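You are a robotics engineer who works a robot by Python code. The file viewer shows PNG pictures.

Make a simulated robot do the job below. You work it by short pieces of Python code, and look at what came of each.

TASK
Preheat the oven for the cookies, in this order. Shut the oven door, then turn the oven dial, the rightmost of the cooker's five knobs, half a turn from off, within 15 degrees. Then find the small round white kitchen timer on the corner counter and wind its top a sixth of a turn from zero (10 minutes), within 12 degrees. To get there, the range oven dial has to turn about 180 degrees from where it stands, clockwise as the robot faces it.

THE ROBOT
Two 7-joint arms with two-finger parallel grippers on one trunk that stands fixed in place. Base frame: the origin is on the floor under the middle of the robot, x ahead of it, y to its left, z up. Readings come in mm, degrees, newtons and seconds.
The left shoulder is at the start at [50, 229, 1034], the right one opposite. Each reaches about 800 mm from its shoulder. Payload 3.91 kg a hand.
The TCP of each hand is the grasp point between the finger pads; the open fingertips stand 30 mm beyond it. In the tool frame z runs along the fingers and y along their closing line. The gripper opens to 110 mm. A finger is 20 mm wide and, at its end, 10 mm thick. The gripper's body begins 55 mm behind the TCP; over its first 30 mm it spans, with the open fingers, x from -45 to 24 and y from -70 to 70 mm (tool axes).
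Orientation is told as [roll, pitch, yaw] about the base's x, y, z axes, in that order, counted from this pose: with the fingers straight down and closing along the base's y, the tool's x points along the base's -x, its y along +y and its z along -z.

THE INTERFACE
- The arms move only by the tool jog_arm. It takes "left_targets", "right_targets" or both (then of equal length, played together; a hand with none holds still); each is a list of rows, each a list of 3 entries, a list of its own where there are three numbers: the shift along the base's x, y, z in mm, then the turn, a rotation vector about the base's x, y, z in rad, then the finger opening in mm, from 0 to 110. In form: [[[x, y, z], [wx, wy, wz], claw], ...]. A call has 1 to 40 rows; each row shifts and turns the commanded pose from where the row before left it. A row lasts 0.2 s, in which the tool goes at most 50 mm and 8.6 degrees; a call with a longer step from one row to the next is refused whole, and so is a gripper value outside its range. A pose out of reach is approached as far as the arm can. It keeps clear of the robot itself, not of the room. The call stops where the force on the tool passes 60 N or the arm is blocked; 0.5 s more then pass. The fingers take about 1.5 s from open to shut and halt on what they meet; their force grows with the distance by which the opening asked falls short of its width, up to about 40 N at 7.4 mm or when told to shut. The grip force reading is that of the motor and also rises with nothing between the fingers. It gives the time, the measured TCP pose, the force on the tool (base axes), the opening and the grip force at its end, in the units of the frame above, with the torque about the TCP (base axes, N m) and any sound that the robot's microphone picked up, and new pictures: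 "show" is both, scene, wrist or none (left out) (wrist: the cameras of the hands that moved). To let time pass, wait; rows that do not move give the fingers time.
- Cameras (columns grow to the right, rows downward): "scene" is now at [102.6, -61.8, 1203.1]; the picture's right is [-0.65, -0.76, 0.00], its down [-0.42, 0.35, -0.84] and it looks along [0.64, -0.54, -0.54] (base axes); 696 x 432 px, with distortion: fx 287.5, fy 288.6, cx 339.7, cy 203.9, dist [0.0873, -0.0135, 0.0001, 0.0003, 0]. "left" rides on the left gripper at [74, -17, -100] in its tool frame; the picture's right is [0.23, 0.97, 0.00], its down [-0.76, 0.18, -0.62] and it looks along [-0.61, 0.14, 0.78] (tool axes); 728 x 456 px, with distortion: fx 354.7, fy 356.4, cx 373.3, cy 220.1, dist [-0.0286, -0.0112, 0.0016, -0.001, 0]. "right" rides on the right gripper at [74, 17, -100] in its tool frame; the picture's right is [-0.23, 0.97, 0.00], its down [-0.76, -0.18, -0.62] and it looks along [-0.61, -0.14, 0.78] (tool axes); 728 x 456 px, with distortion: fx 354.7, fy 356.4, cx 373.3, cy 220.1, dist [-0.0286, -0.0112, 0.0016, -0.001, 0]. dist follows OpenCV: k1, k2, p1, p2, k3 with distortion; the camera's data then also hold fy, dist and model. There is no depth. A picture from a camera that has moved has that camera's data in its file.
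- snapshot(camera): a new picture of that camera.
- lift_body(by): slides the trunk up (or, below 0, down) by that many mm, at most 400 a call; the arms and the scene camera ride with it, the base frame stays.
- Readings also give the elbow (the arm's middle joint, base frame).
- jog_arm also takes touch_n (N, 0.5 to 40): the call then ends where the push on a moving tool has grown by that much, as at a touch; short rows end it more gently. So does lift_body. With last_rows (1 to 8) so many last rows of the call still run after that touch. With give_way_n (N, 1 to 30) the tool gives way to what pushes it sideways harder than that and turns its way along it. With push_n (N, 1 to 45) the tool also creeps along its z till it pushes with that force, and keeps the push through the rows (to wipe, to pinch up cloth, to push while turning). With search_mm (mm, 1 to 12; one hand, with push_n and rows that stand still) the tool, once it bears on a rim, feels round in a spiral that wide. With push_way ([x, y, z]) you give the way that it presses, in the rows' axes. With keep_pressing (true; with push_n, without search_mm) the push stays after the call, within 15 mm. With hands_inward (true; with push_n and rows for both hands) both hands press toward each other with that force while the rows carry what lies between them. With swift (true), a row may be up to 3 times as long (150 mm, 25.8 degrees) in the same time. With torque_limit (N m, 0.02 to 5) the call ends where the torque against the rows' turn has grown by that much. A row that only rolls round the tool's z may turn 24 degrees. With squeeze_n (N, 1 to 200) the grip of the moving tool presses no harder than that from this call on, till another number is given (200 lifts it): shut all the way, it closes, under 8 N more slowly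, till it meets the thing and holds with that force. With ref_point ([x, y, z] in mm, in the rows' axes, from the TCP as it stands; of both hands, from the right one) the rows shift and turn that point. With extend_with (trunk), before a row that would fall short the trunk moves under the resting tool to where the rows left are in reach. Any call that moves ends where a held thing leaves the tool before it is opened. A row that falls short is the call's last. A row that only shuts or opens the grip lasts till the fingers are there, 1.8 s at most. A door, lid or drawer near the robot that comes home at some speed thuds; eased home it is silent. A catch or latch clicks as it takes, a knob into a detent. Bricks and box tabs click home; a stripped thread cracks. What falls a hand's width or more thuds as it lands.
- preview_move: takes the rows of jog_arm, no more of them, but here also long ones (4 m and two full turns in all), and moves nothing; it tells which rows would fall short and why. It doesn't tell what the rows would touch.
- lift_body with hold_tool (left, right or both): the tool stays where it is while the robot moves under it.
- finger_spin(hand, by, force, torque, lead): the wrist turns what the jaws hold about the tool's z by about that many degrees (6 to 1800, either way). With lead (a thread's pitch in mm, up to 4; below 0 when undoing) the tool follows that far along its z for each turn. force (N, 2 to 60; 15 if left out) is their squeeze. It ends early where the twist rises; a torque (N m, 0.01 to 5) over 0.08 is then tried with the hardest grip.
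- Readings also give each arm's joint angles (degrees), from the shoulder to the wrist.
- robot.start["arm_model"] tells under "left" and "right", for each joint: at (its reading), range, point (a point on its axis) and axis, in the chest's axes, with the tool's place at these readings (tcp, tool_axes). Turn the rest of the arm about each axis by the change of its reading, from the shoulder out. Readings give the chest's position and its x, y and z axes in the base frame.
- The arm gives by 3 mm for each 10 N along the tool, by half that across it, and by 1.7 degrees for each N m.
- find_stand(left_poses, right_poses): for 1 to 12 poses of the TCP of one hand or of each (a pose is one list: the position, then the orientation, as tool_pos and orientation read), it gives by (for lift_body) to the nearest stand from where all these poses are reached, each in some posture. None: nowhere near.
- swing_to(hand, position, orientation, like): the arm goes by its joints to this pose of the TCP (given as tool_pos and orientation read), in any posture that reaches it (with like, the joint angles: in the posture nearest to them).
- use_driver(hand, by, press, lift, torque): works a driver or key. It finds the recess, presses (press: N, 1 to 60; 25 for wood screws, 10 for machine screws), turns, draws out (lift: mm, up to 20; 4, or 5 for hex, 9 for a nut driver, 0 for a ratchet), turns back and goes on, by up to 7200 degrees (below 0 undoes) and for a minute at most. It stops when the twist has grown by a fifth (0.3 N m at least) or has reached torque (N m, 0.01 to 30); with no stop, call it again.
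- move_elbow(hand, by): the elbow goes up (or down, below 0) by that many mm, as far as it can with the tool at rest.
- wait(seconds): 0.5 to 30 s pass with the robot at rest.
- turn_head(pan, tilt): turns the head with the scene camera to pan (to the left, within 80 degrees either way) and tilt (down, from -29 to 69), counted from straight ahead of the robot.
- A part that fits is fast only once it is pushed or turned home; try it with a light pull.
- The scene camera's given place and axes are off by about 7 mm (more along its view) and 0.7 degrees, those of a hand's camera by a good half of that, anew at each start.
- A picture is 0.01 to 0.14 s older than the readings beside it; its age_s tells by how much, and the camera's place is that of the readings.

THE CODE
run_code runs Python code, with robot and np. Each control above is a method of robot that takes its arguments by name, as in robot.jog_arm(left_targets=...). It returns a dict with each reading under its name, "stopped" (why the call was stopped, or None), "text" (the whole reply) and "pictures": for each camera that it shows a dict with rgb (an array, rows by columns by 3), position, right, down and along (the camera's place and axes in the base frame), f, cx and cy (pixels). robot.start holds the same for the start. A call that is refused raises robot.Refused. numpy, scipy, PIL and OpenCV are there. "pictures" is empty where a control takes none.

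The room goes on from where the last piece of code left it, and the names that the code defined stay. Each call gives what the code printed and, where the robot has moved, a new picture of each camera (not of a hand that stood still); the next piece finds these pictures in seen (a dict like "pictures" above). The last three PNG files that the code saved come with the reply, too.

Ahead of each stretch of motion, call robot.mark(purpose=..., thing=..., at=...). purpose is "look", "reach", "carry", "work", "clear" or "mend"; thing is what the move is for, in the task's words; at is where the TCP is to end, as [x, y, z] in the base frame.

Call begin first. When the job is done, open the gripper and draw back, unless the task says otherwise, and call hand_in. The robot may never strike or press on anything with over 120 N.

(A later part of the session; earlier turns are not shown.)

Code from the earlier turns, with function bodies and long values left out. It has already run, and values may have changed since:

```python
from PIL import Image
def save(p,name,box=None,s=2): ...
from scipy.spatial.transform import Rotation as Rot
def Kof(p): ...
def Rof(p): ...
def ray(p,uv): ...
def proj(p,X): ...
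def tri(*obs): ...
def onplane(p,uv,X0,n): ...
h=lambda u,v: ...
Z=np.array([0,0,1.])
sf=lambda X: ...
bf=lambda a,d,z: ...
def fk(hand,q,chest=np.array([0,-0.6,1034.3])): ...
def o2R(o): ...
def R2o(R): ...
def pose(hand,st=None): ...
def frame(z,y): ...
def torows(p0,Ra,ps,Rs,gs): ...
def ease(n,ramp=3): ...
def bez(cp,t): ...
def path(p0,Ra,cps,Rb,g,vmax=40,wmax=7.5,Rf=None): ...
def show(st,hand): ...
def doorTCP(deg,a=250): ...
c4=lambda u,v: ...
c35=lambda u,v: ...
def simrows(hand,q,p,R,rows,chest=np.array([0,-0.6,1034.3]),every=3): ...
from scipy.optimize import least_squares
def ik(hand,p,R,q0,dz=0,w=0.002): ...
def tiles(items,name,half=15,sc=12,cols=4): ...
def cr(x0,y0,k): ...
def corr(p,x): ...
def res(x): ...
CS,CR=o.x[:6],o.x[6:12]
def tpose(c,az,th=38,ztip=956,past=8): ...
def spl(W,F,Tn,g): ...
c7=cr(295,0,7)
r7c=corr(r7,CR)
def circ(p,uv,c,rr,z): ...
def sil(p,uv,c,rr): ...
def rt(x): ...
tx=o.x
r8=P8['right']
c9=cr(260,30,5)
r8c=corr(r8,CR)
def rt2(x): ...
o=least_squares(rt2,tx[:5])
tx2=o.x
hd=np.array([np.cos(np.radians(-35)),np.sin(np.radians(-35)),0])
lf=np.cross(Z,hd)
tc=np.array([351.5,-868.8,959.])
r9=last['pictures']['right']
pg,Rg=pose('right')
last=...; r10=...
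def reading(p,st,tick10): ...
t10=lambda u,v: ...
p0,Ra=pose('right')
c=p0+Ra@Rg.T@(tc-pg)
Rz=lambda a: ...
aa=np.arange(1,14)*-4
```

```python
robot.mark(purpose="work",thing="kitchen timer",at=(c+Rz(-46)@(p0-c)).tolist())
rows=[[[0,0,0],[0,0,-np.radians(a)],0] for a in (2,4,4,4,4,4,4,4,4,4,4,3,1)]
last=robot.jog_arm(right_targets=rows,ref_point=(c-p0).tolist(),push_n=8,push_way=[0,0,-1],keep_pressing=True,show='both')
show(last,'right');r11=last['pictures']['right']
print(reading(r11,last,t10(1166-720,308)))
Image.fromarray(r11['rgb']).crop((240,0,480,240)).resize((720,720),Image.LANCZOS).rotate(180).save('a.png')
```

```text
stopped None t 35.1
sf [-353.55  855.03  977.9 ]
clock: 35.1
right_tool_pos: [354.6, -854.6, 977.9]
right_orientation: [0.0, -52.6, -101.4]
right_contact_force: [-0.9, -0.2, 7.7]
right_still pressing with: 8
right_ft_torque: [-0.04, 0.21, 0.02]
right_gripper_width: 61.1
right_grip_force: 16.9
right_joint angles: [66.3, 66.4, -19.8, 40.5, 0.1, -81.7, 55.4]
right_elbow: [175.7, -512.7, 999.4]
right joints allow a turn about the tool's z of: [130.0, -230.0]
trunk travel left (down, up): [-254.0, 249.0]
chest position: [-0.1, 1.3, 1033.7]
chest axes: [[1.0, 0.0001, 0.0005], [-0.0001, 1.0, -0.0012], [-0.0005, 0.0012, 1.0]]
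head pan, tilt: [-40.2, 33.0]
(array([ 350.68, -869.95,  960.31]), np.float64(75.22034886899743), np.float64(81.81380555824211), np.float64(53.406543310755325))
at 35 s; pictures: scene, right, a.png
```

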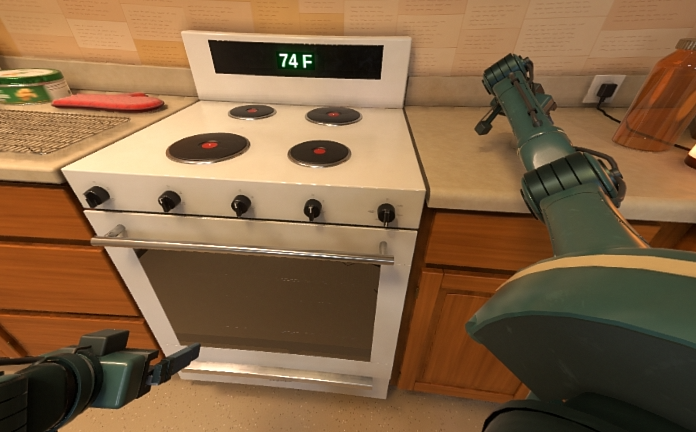

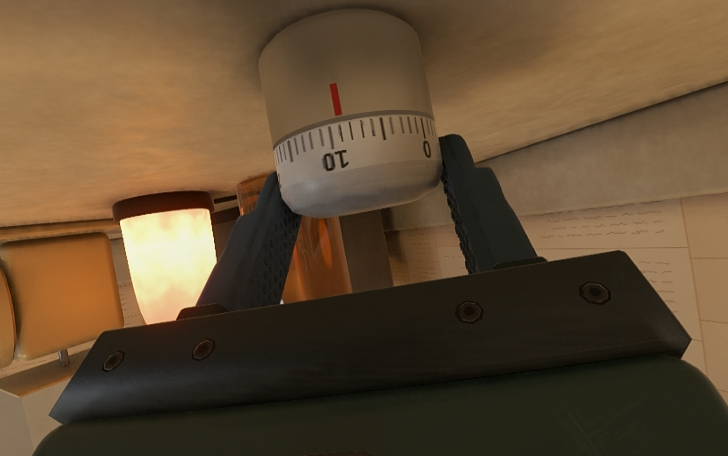

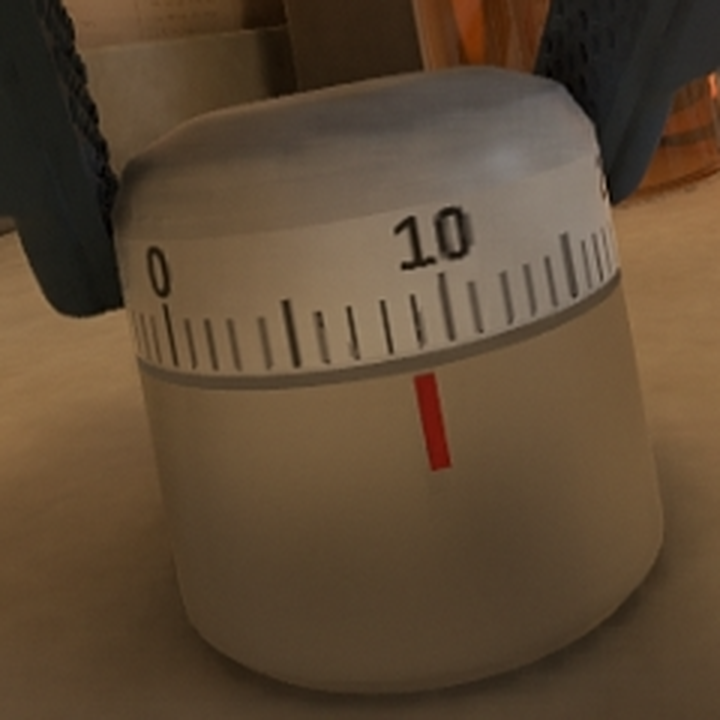

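```python
p0,Ra=pose('right');c=p0+Ra@Rg.T@(tc-pg)
aa=[-3,-6,-9]
pv=robot.preview_move(right_targets=torows(p0,Ra,[c+Rz(a)@(p0-c) for a in aa],[Rz(a)@Ra for a in aa],[0]*3))['text'];print(pv)
if 'every row' in pv:
    robot.mark(purpose="work",thing="kitchen timer",at=(c+Rz(-8)@(p0-c)).tolist())
    rows=[[[0,0,0],[0,0,-np.radians(a)],0] for a in (1.5,2.5,2.5,1.5)]
    last=robot.jog_arm(right_targets=rows,ref_point=(c-p0).tolist(),push_n=8,push_way=[0,0,-1],show='wrist')
    show(last,'right');r12=last['pictures']['right']
    print(reading(r12,last,t10(1166-720,308)))
    Image.fromarray(r12['rgb']).crop((240,0,480,240)).resize((720,720),Image.LANCZOS).rotate(180).save('a.png')
```

```text
every row is in reach
stopped None t 36.3
sf [-352.63  856.38  978.5 ]
clock: 36.3
right_tool_pos: [356.2, -854.9, 978.5]
right_orientation: [0.0, -52.6, -109.4]
right_contact_force: [-3.9, 0.8, 9.7]
right_ft_torque: [0.02, 0.16, -0.02]
right_gripper_width: 61.1
right_grip_force: 17.1
right_joint angles: [80.6, 60.0, -25.4, 25.0, -11.1, -79.9, 60.5]
right_elbow: [215.7, -490.2, 1028.7]
right joints allow a turn about the tool's z of: [110.0, -240.0]
trunk travel left (down, up): [-254.0, 249.0]
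chest position: [-0.4, 1.3, 1033.7]
chest axes: [[1.0, -0.0001, 0.0008], [0.0001, 1.0, -0.0012], [-0.0008, 0.0012, 1.0]]
head pan, tilt: [-40.2, 33.0]
(array([ 350.18, -869.56,  960.91]), np.float64(77.06051783949135), np.float64(75.86741749818091), np.float64(61.19310034131044))
at 36 s; pictures: scene, right, a.png
```

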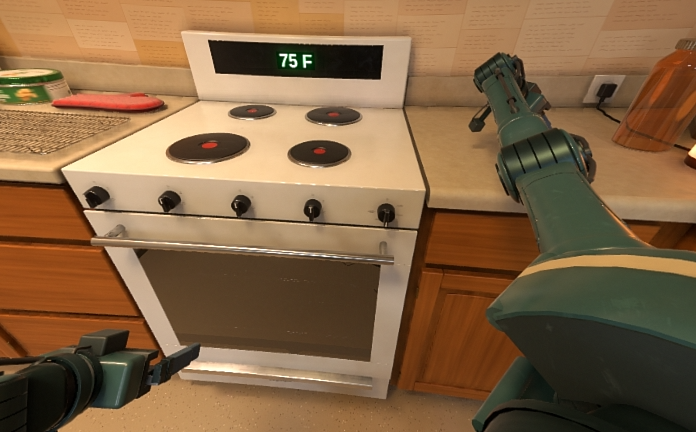

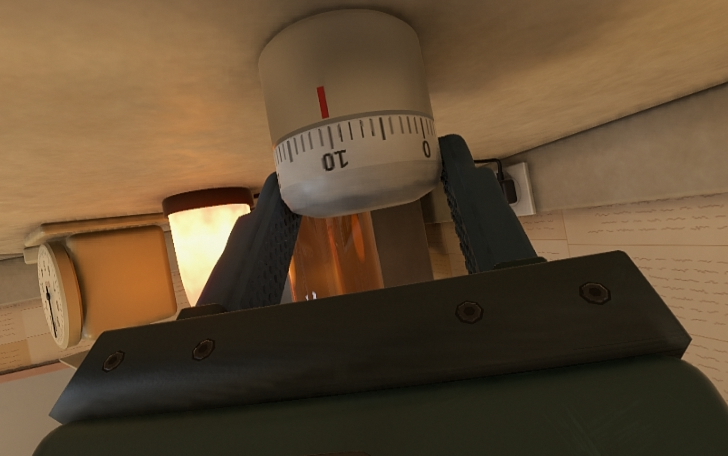

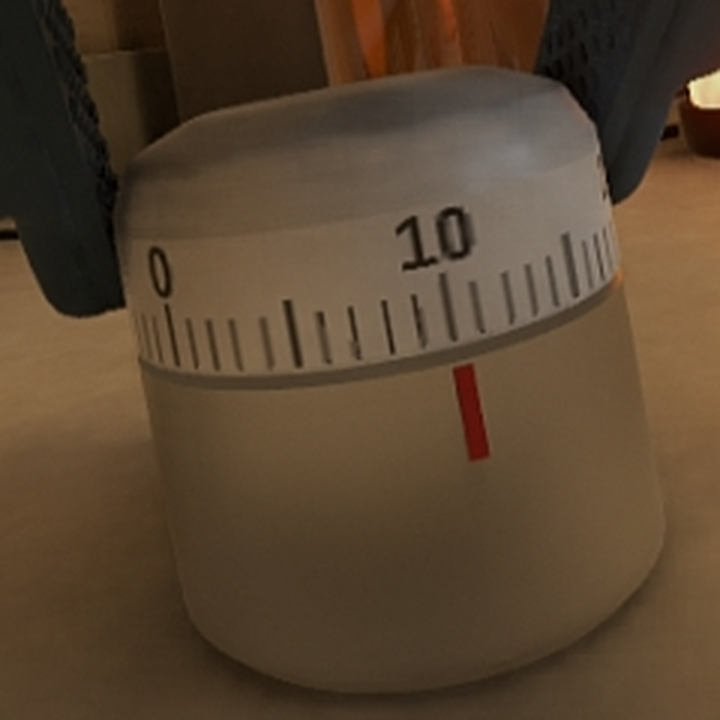

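```python
p0,Ra=pose('right')
mid=p0-55*Ra[:,2]+np.array([0,0,5]);end=p0+np.array([25,140,60])
rows=path(p0,Ra,[mid,end],Ra,110,vmax=32)
pv=robot.preview_move(right_targets=rows)['text'];print(pv)
if 'every row' in pv:
    robot.mark(purpose="clear",thing="kitchen timer",at=end.tolist())
    last=robot.jog_arm(right_targets=[[[0,0,0],[0,0,0],84]]+rows,show='both')
    show(last,'right');r13=last['pictures']['right']
    uv=proj(corr(r13,CR),[350,-869.5,948])[0].astype(int)
    Image.fromarray(r13['rgb']).crop((uv[0]-60,uv[1]-60,uv[0]+60,uv[1]+60)).resize((840,840),Image.LANCZOS).rotate(180).save('a.png')
    save(last['pictures']['scene'],'b.png',(40,150,440,410),3.5)
```

```text
every row is in reach
stopped None t 39.3
sf [-233.84  776.76 1032.4 ]
clock: 39.3
right_tool_pos: [383.9, -714.6, 1032.4]
right_orientation: [0.4, -52.2, -109.7]
right_contact_force: [-0.1, 0.6, -0.6]
right_ft_torque: [0.01, -0.02, -0.02]
right_gripper_width: 110.1
right_grip_force: 0.1
right_joint angles: [63.5, 62.1, -19.2, 68.1, -4.9, -115.2, 63.2]
right_elbow: [195.1, -500.0, 982.7]
right joints allow a turn about the tool's z of: [130.0, -240.0]
trunk travel left (down, up): [-254.0, 249.0]
chest position: [-0.4, -0.4, 1034.0]
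chest axes: [[1.0, 0.0, 0.0], [0.0, 1.0, 0.0], [0.0, 0.0, 1.0]]
head pan, tilt: [-40.2, 33.0]
at 39 s; pictures: scene, right, a.png, b.png
```

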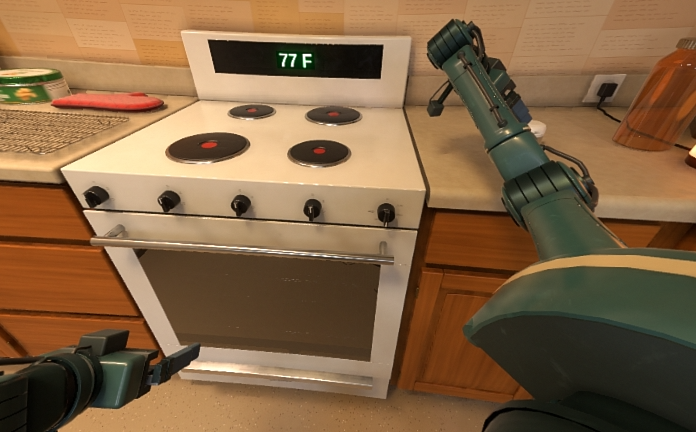

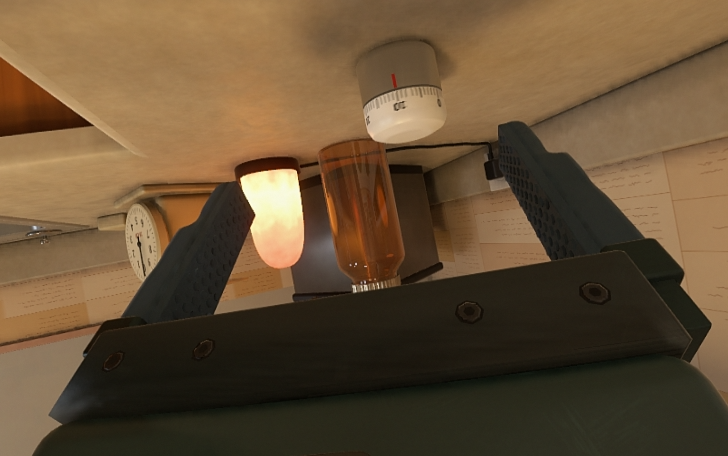

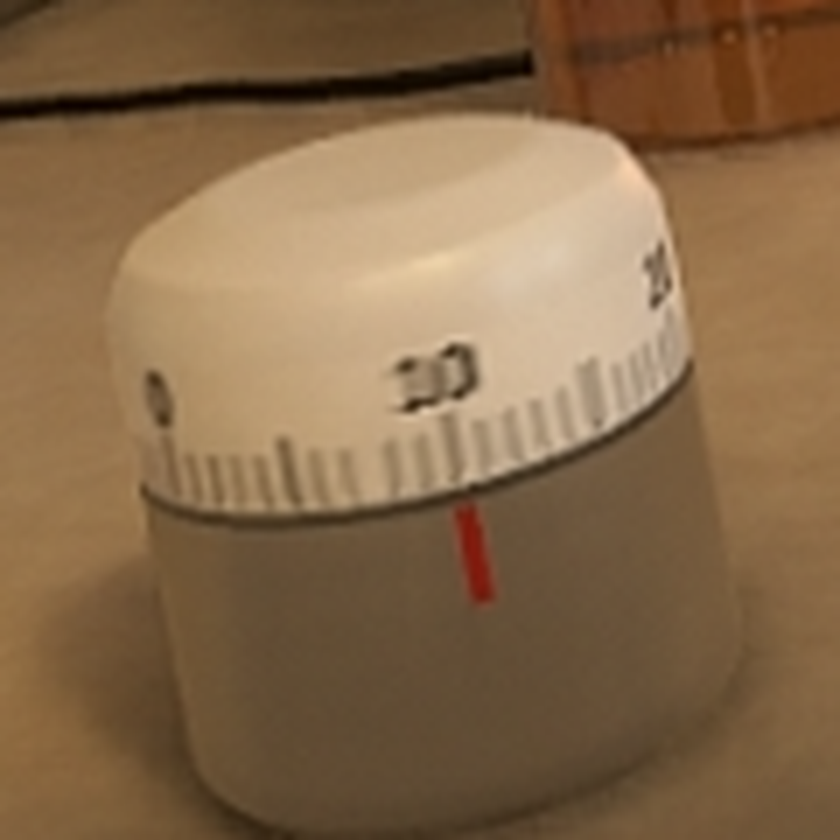

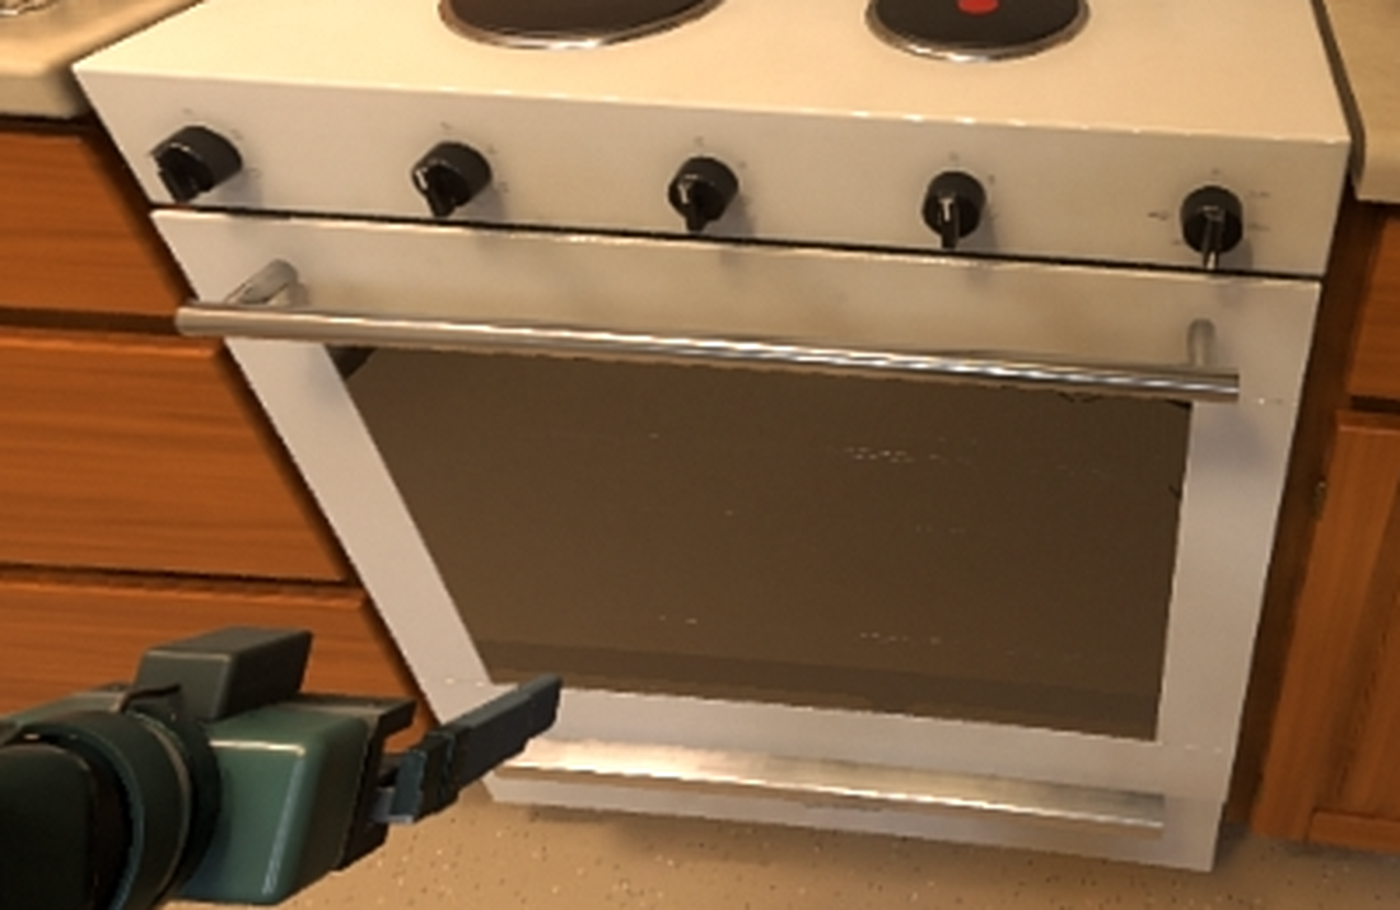

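Request:
hand_in()

```text
Handed in.
```

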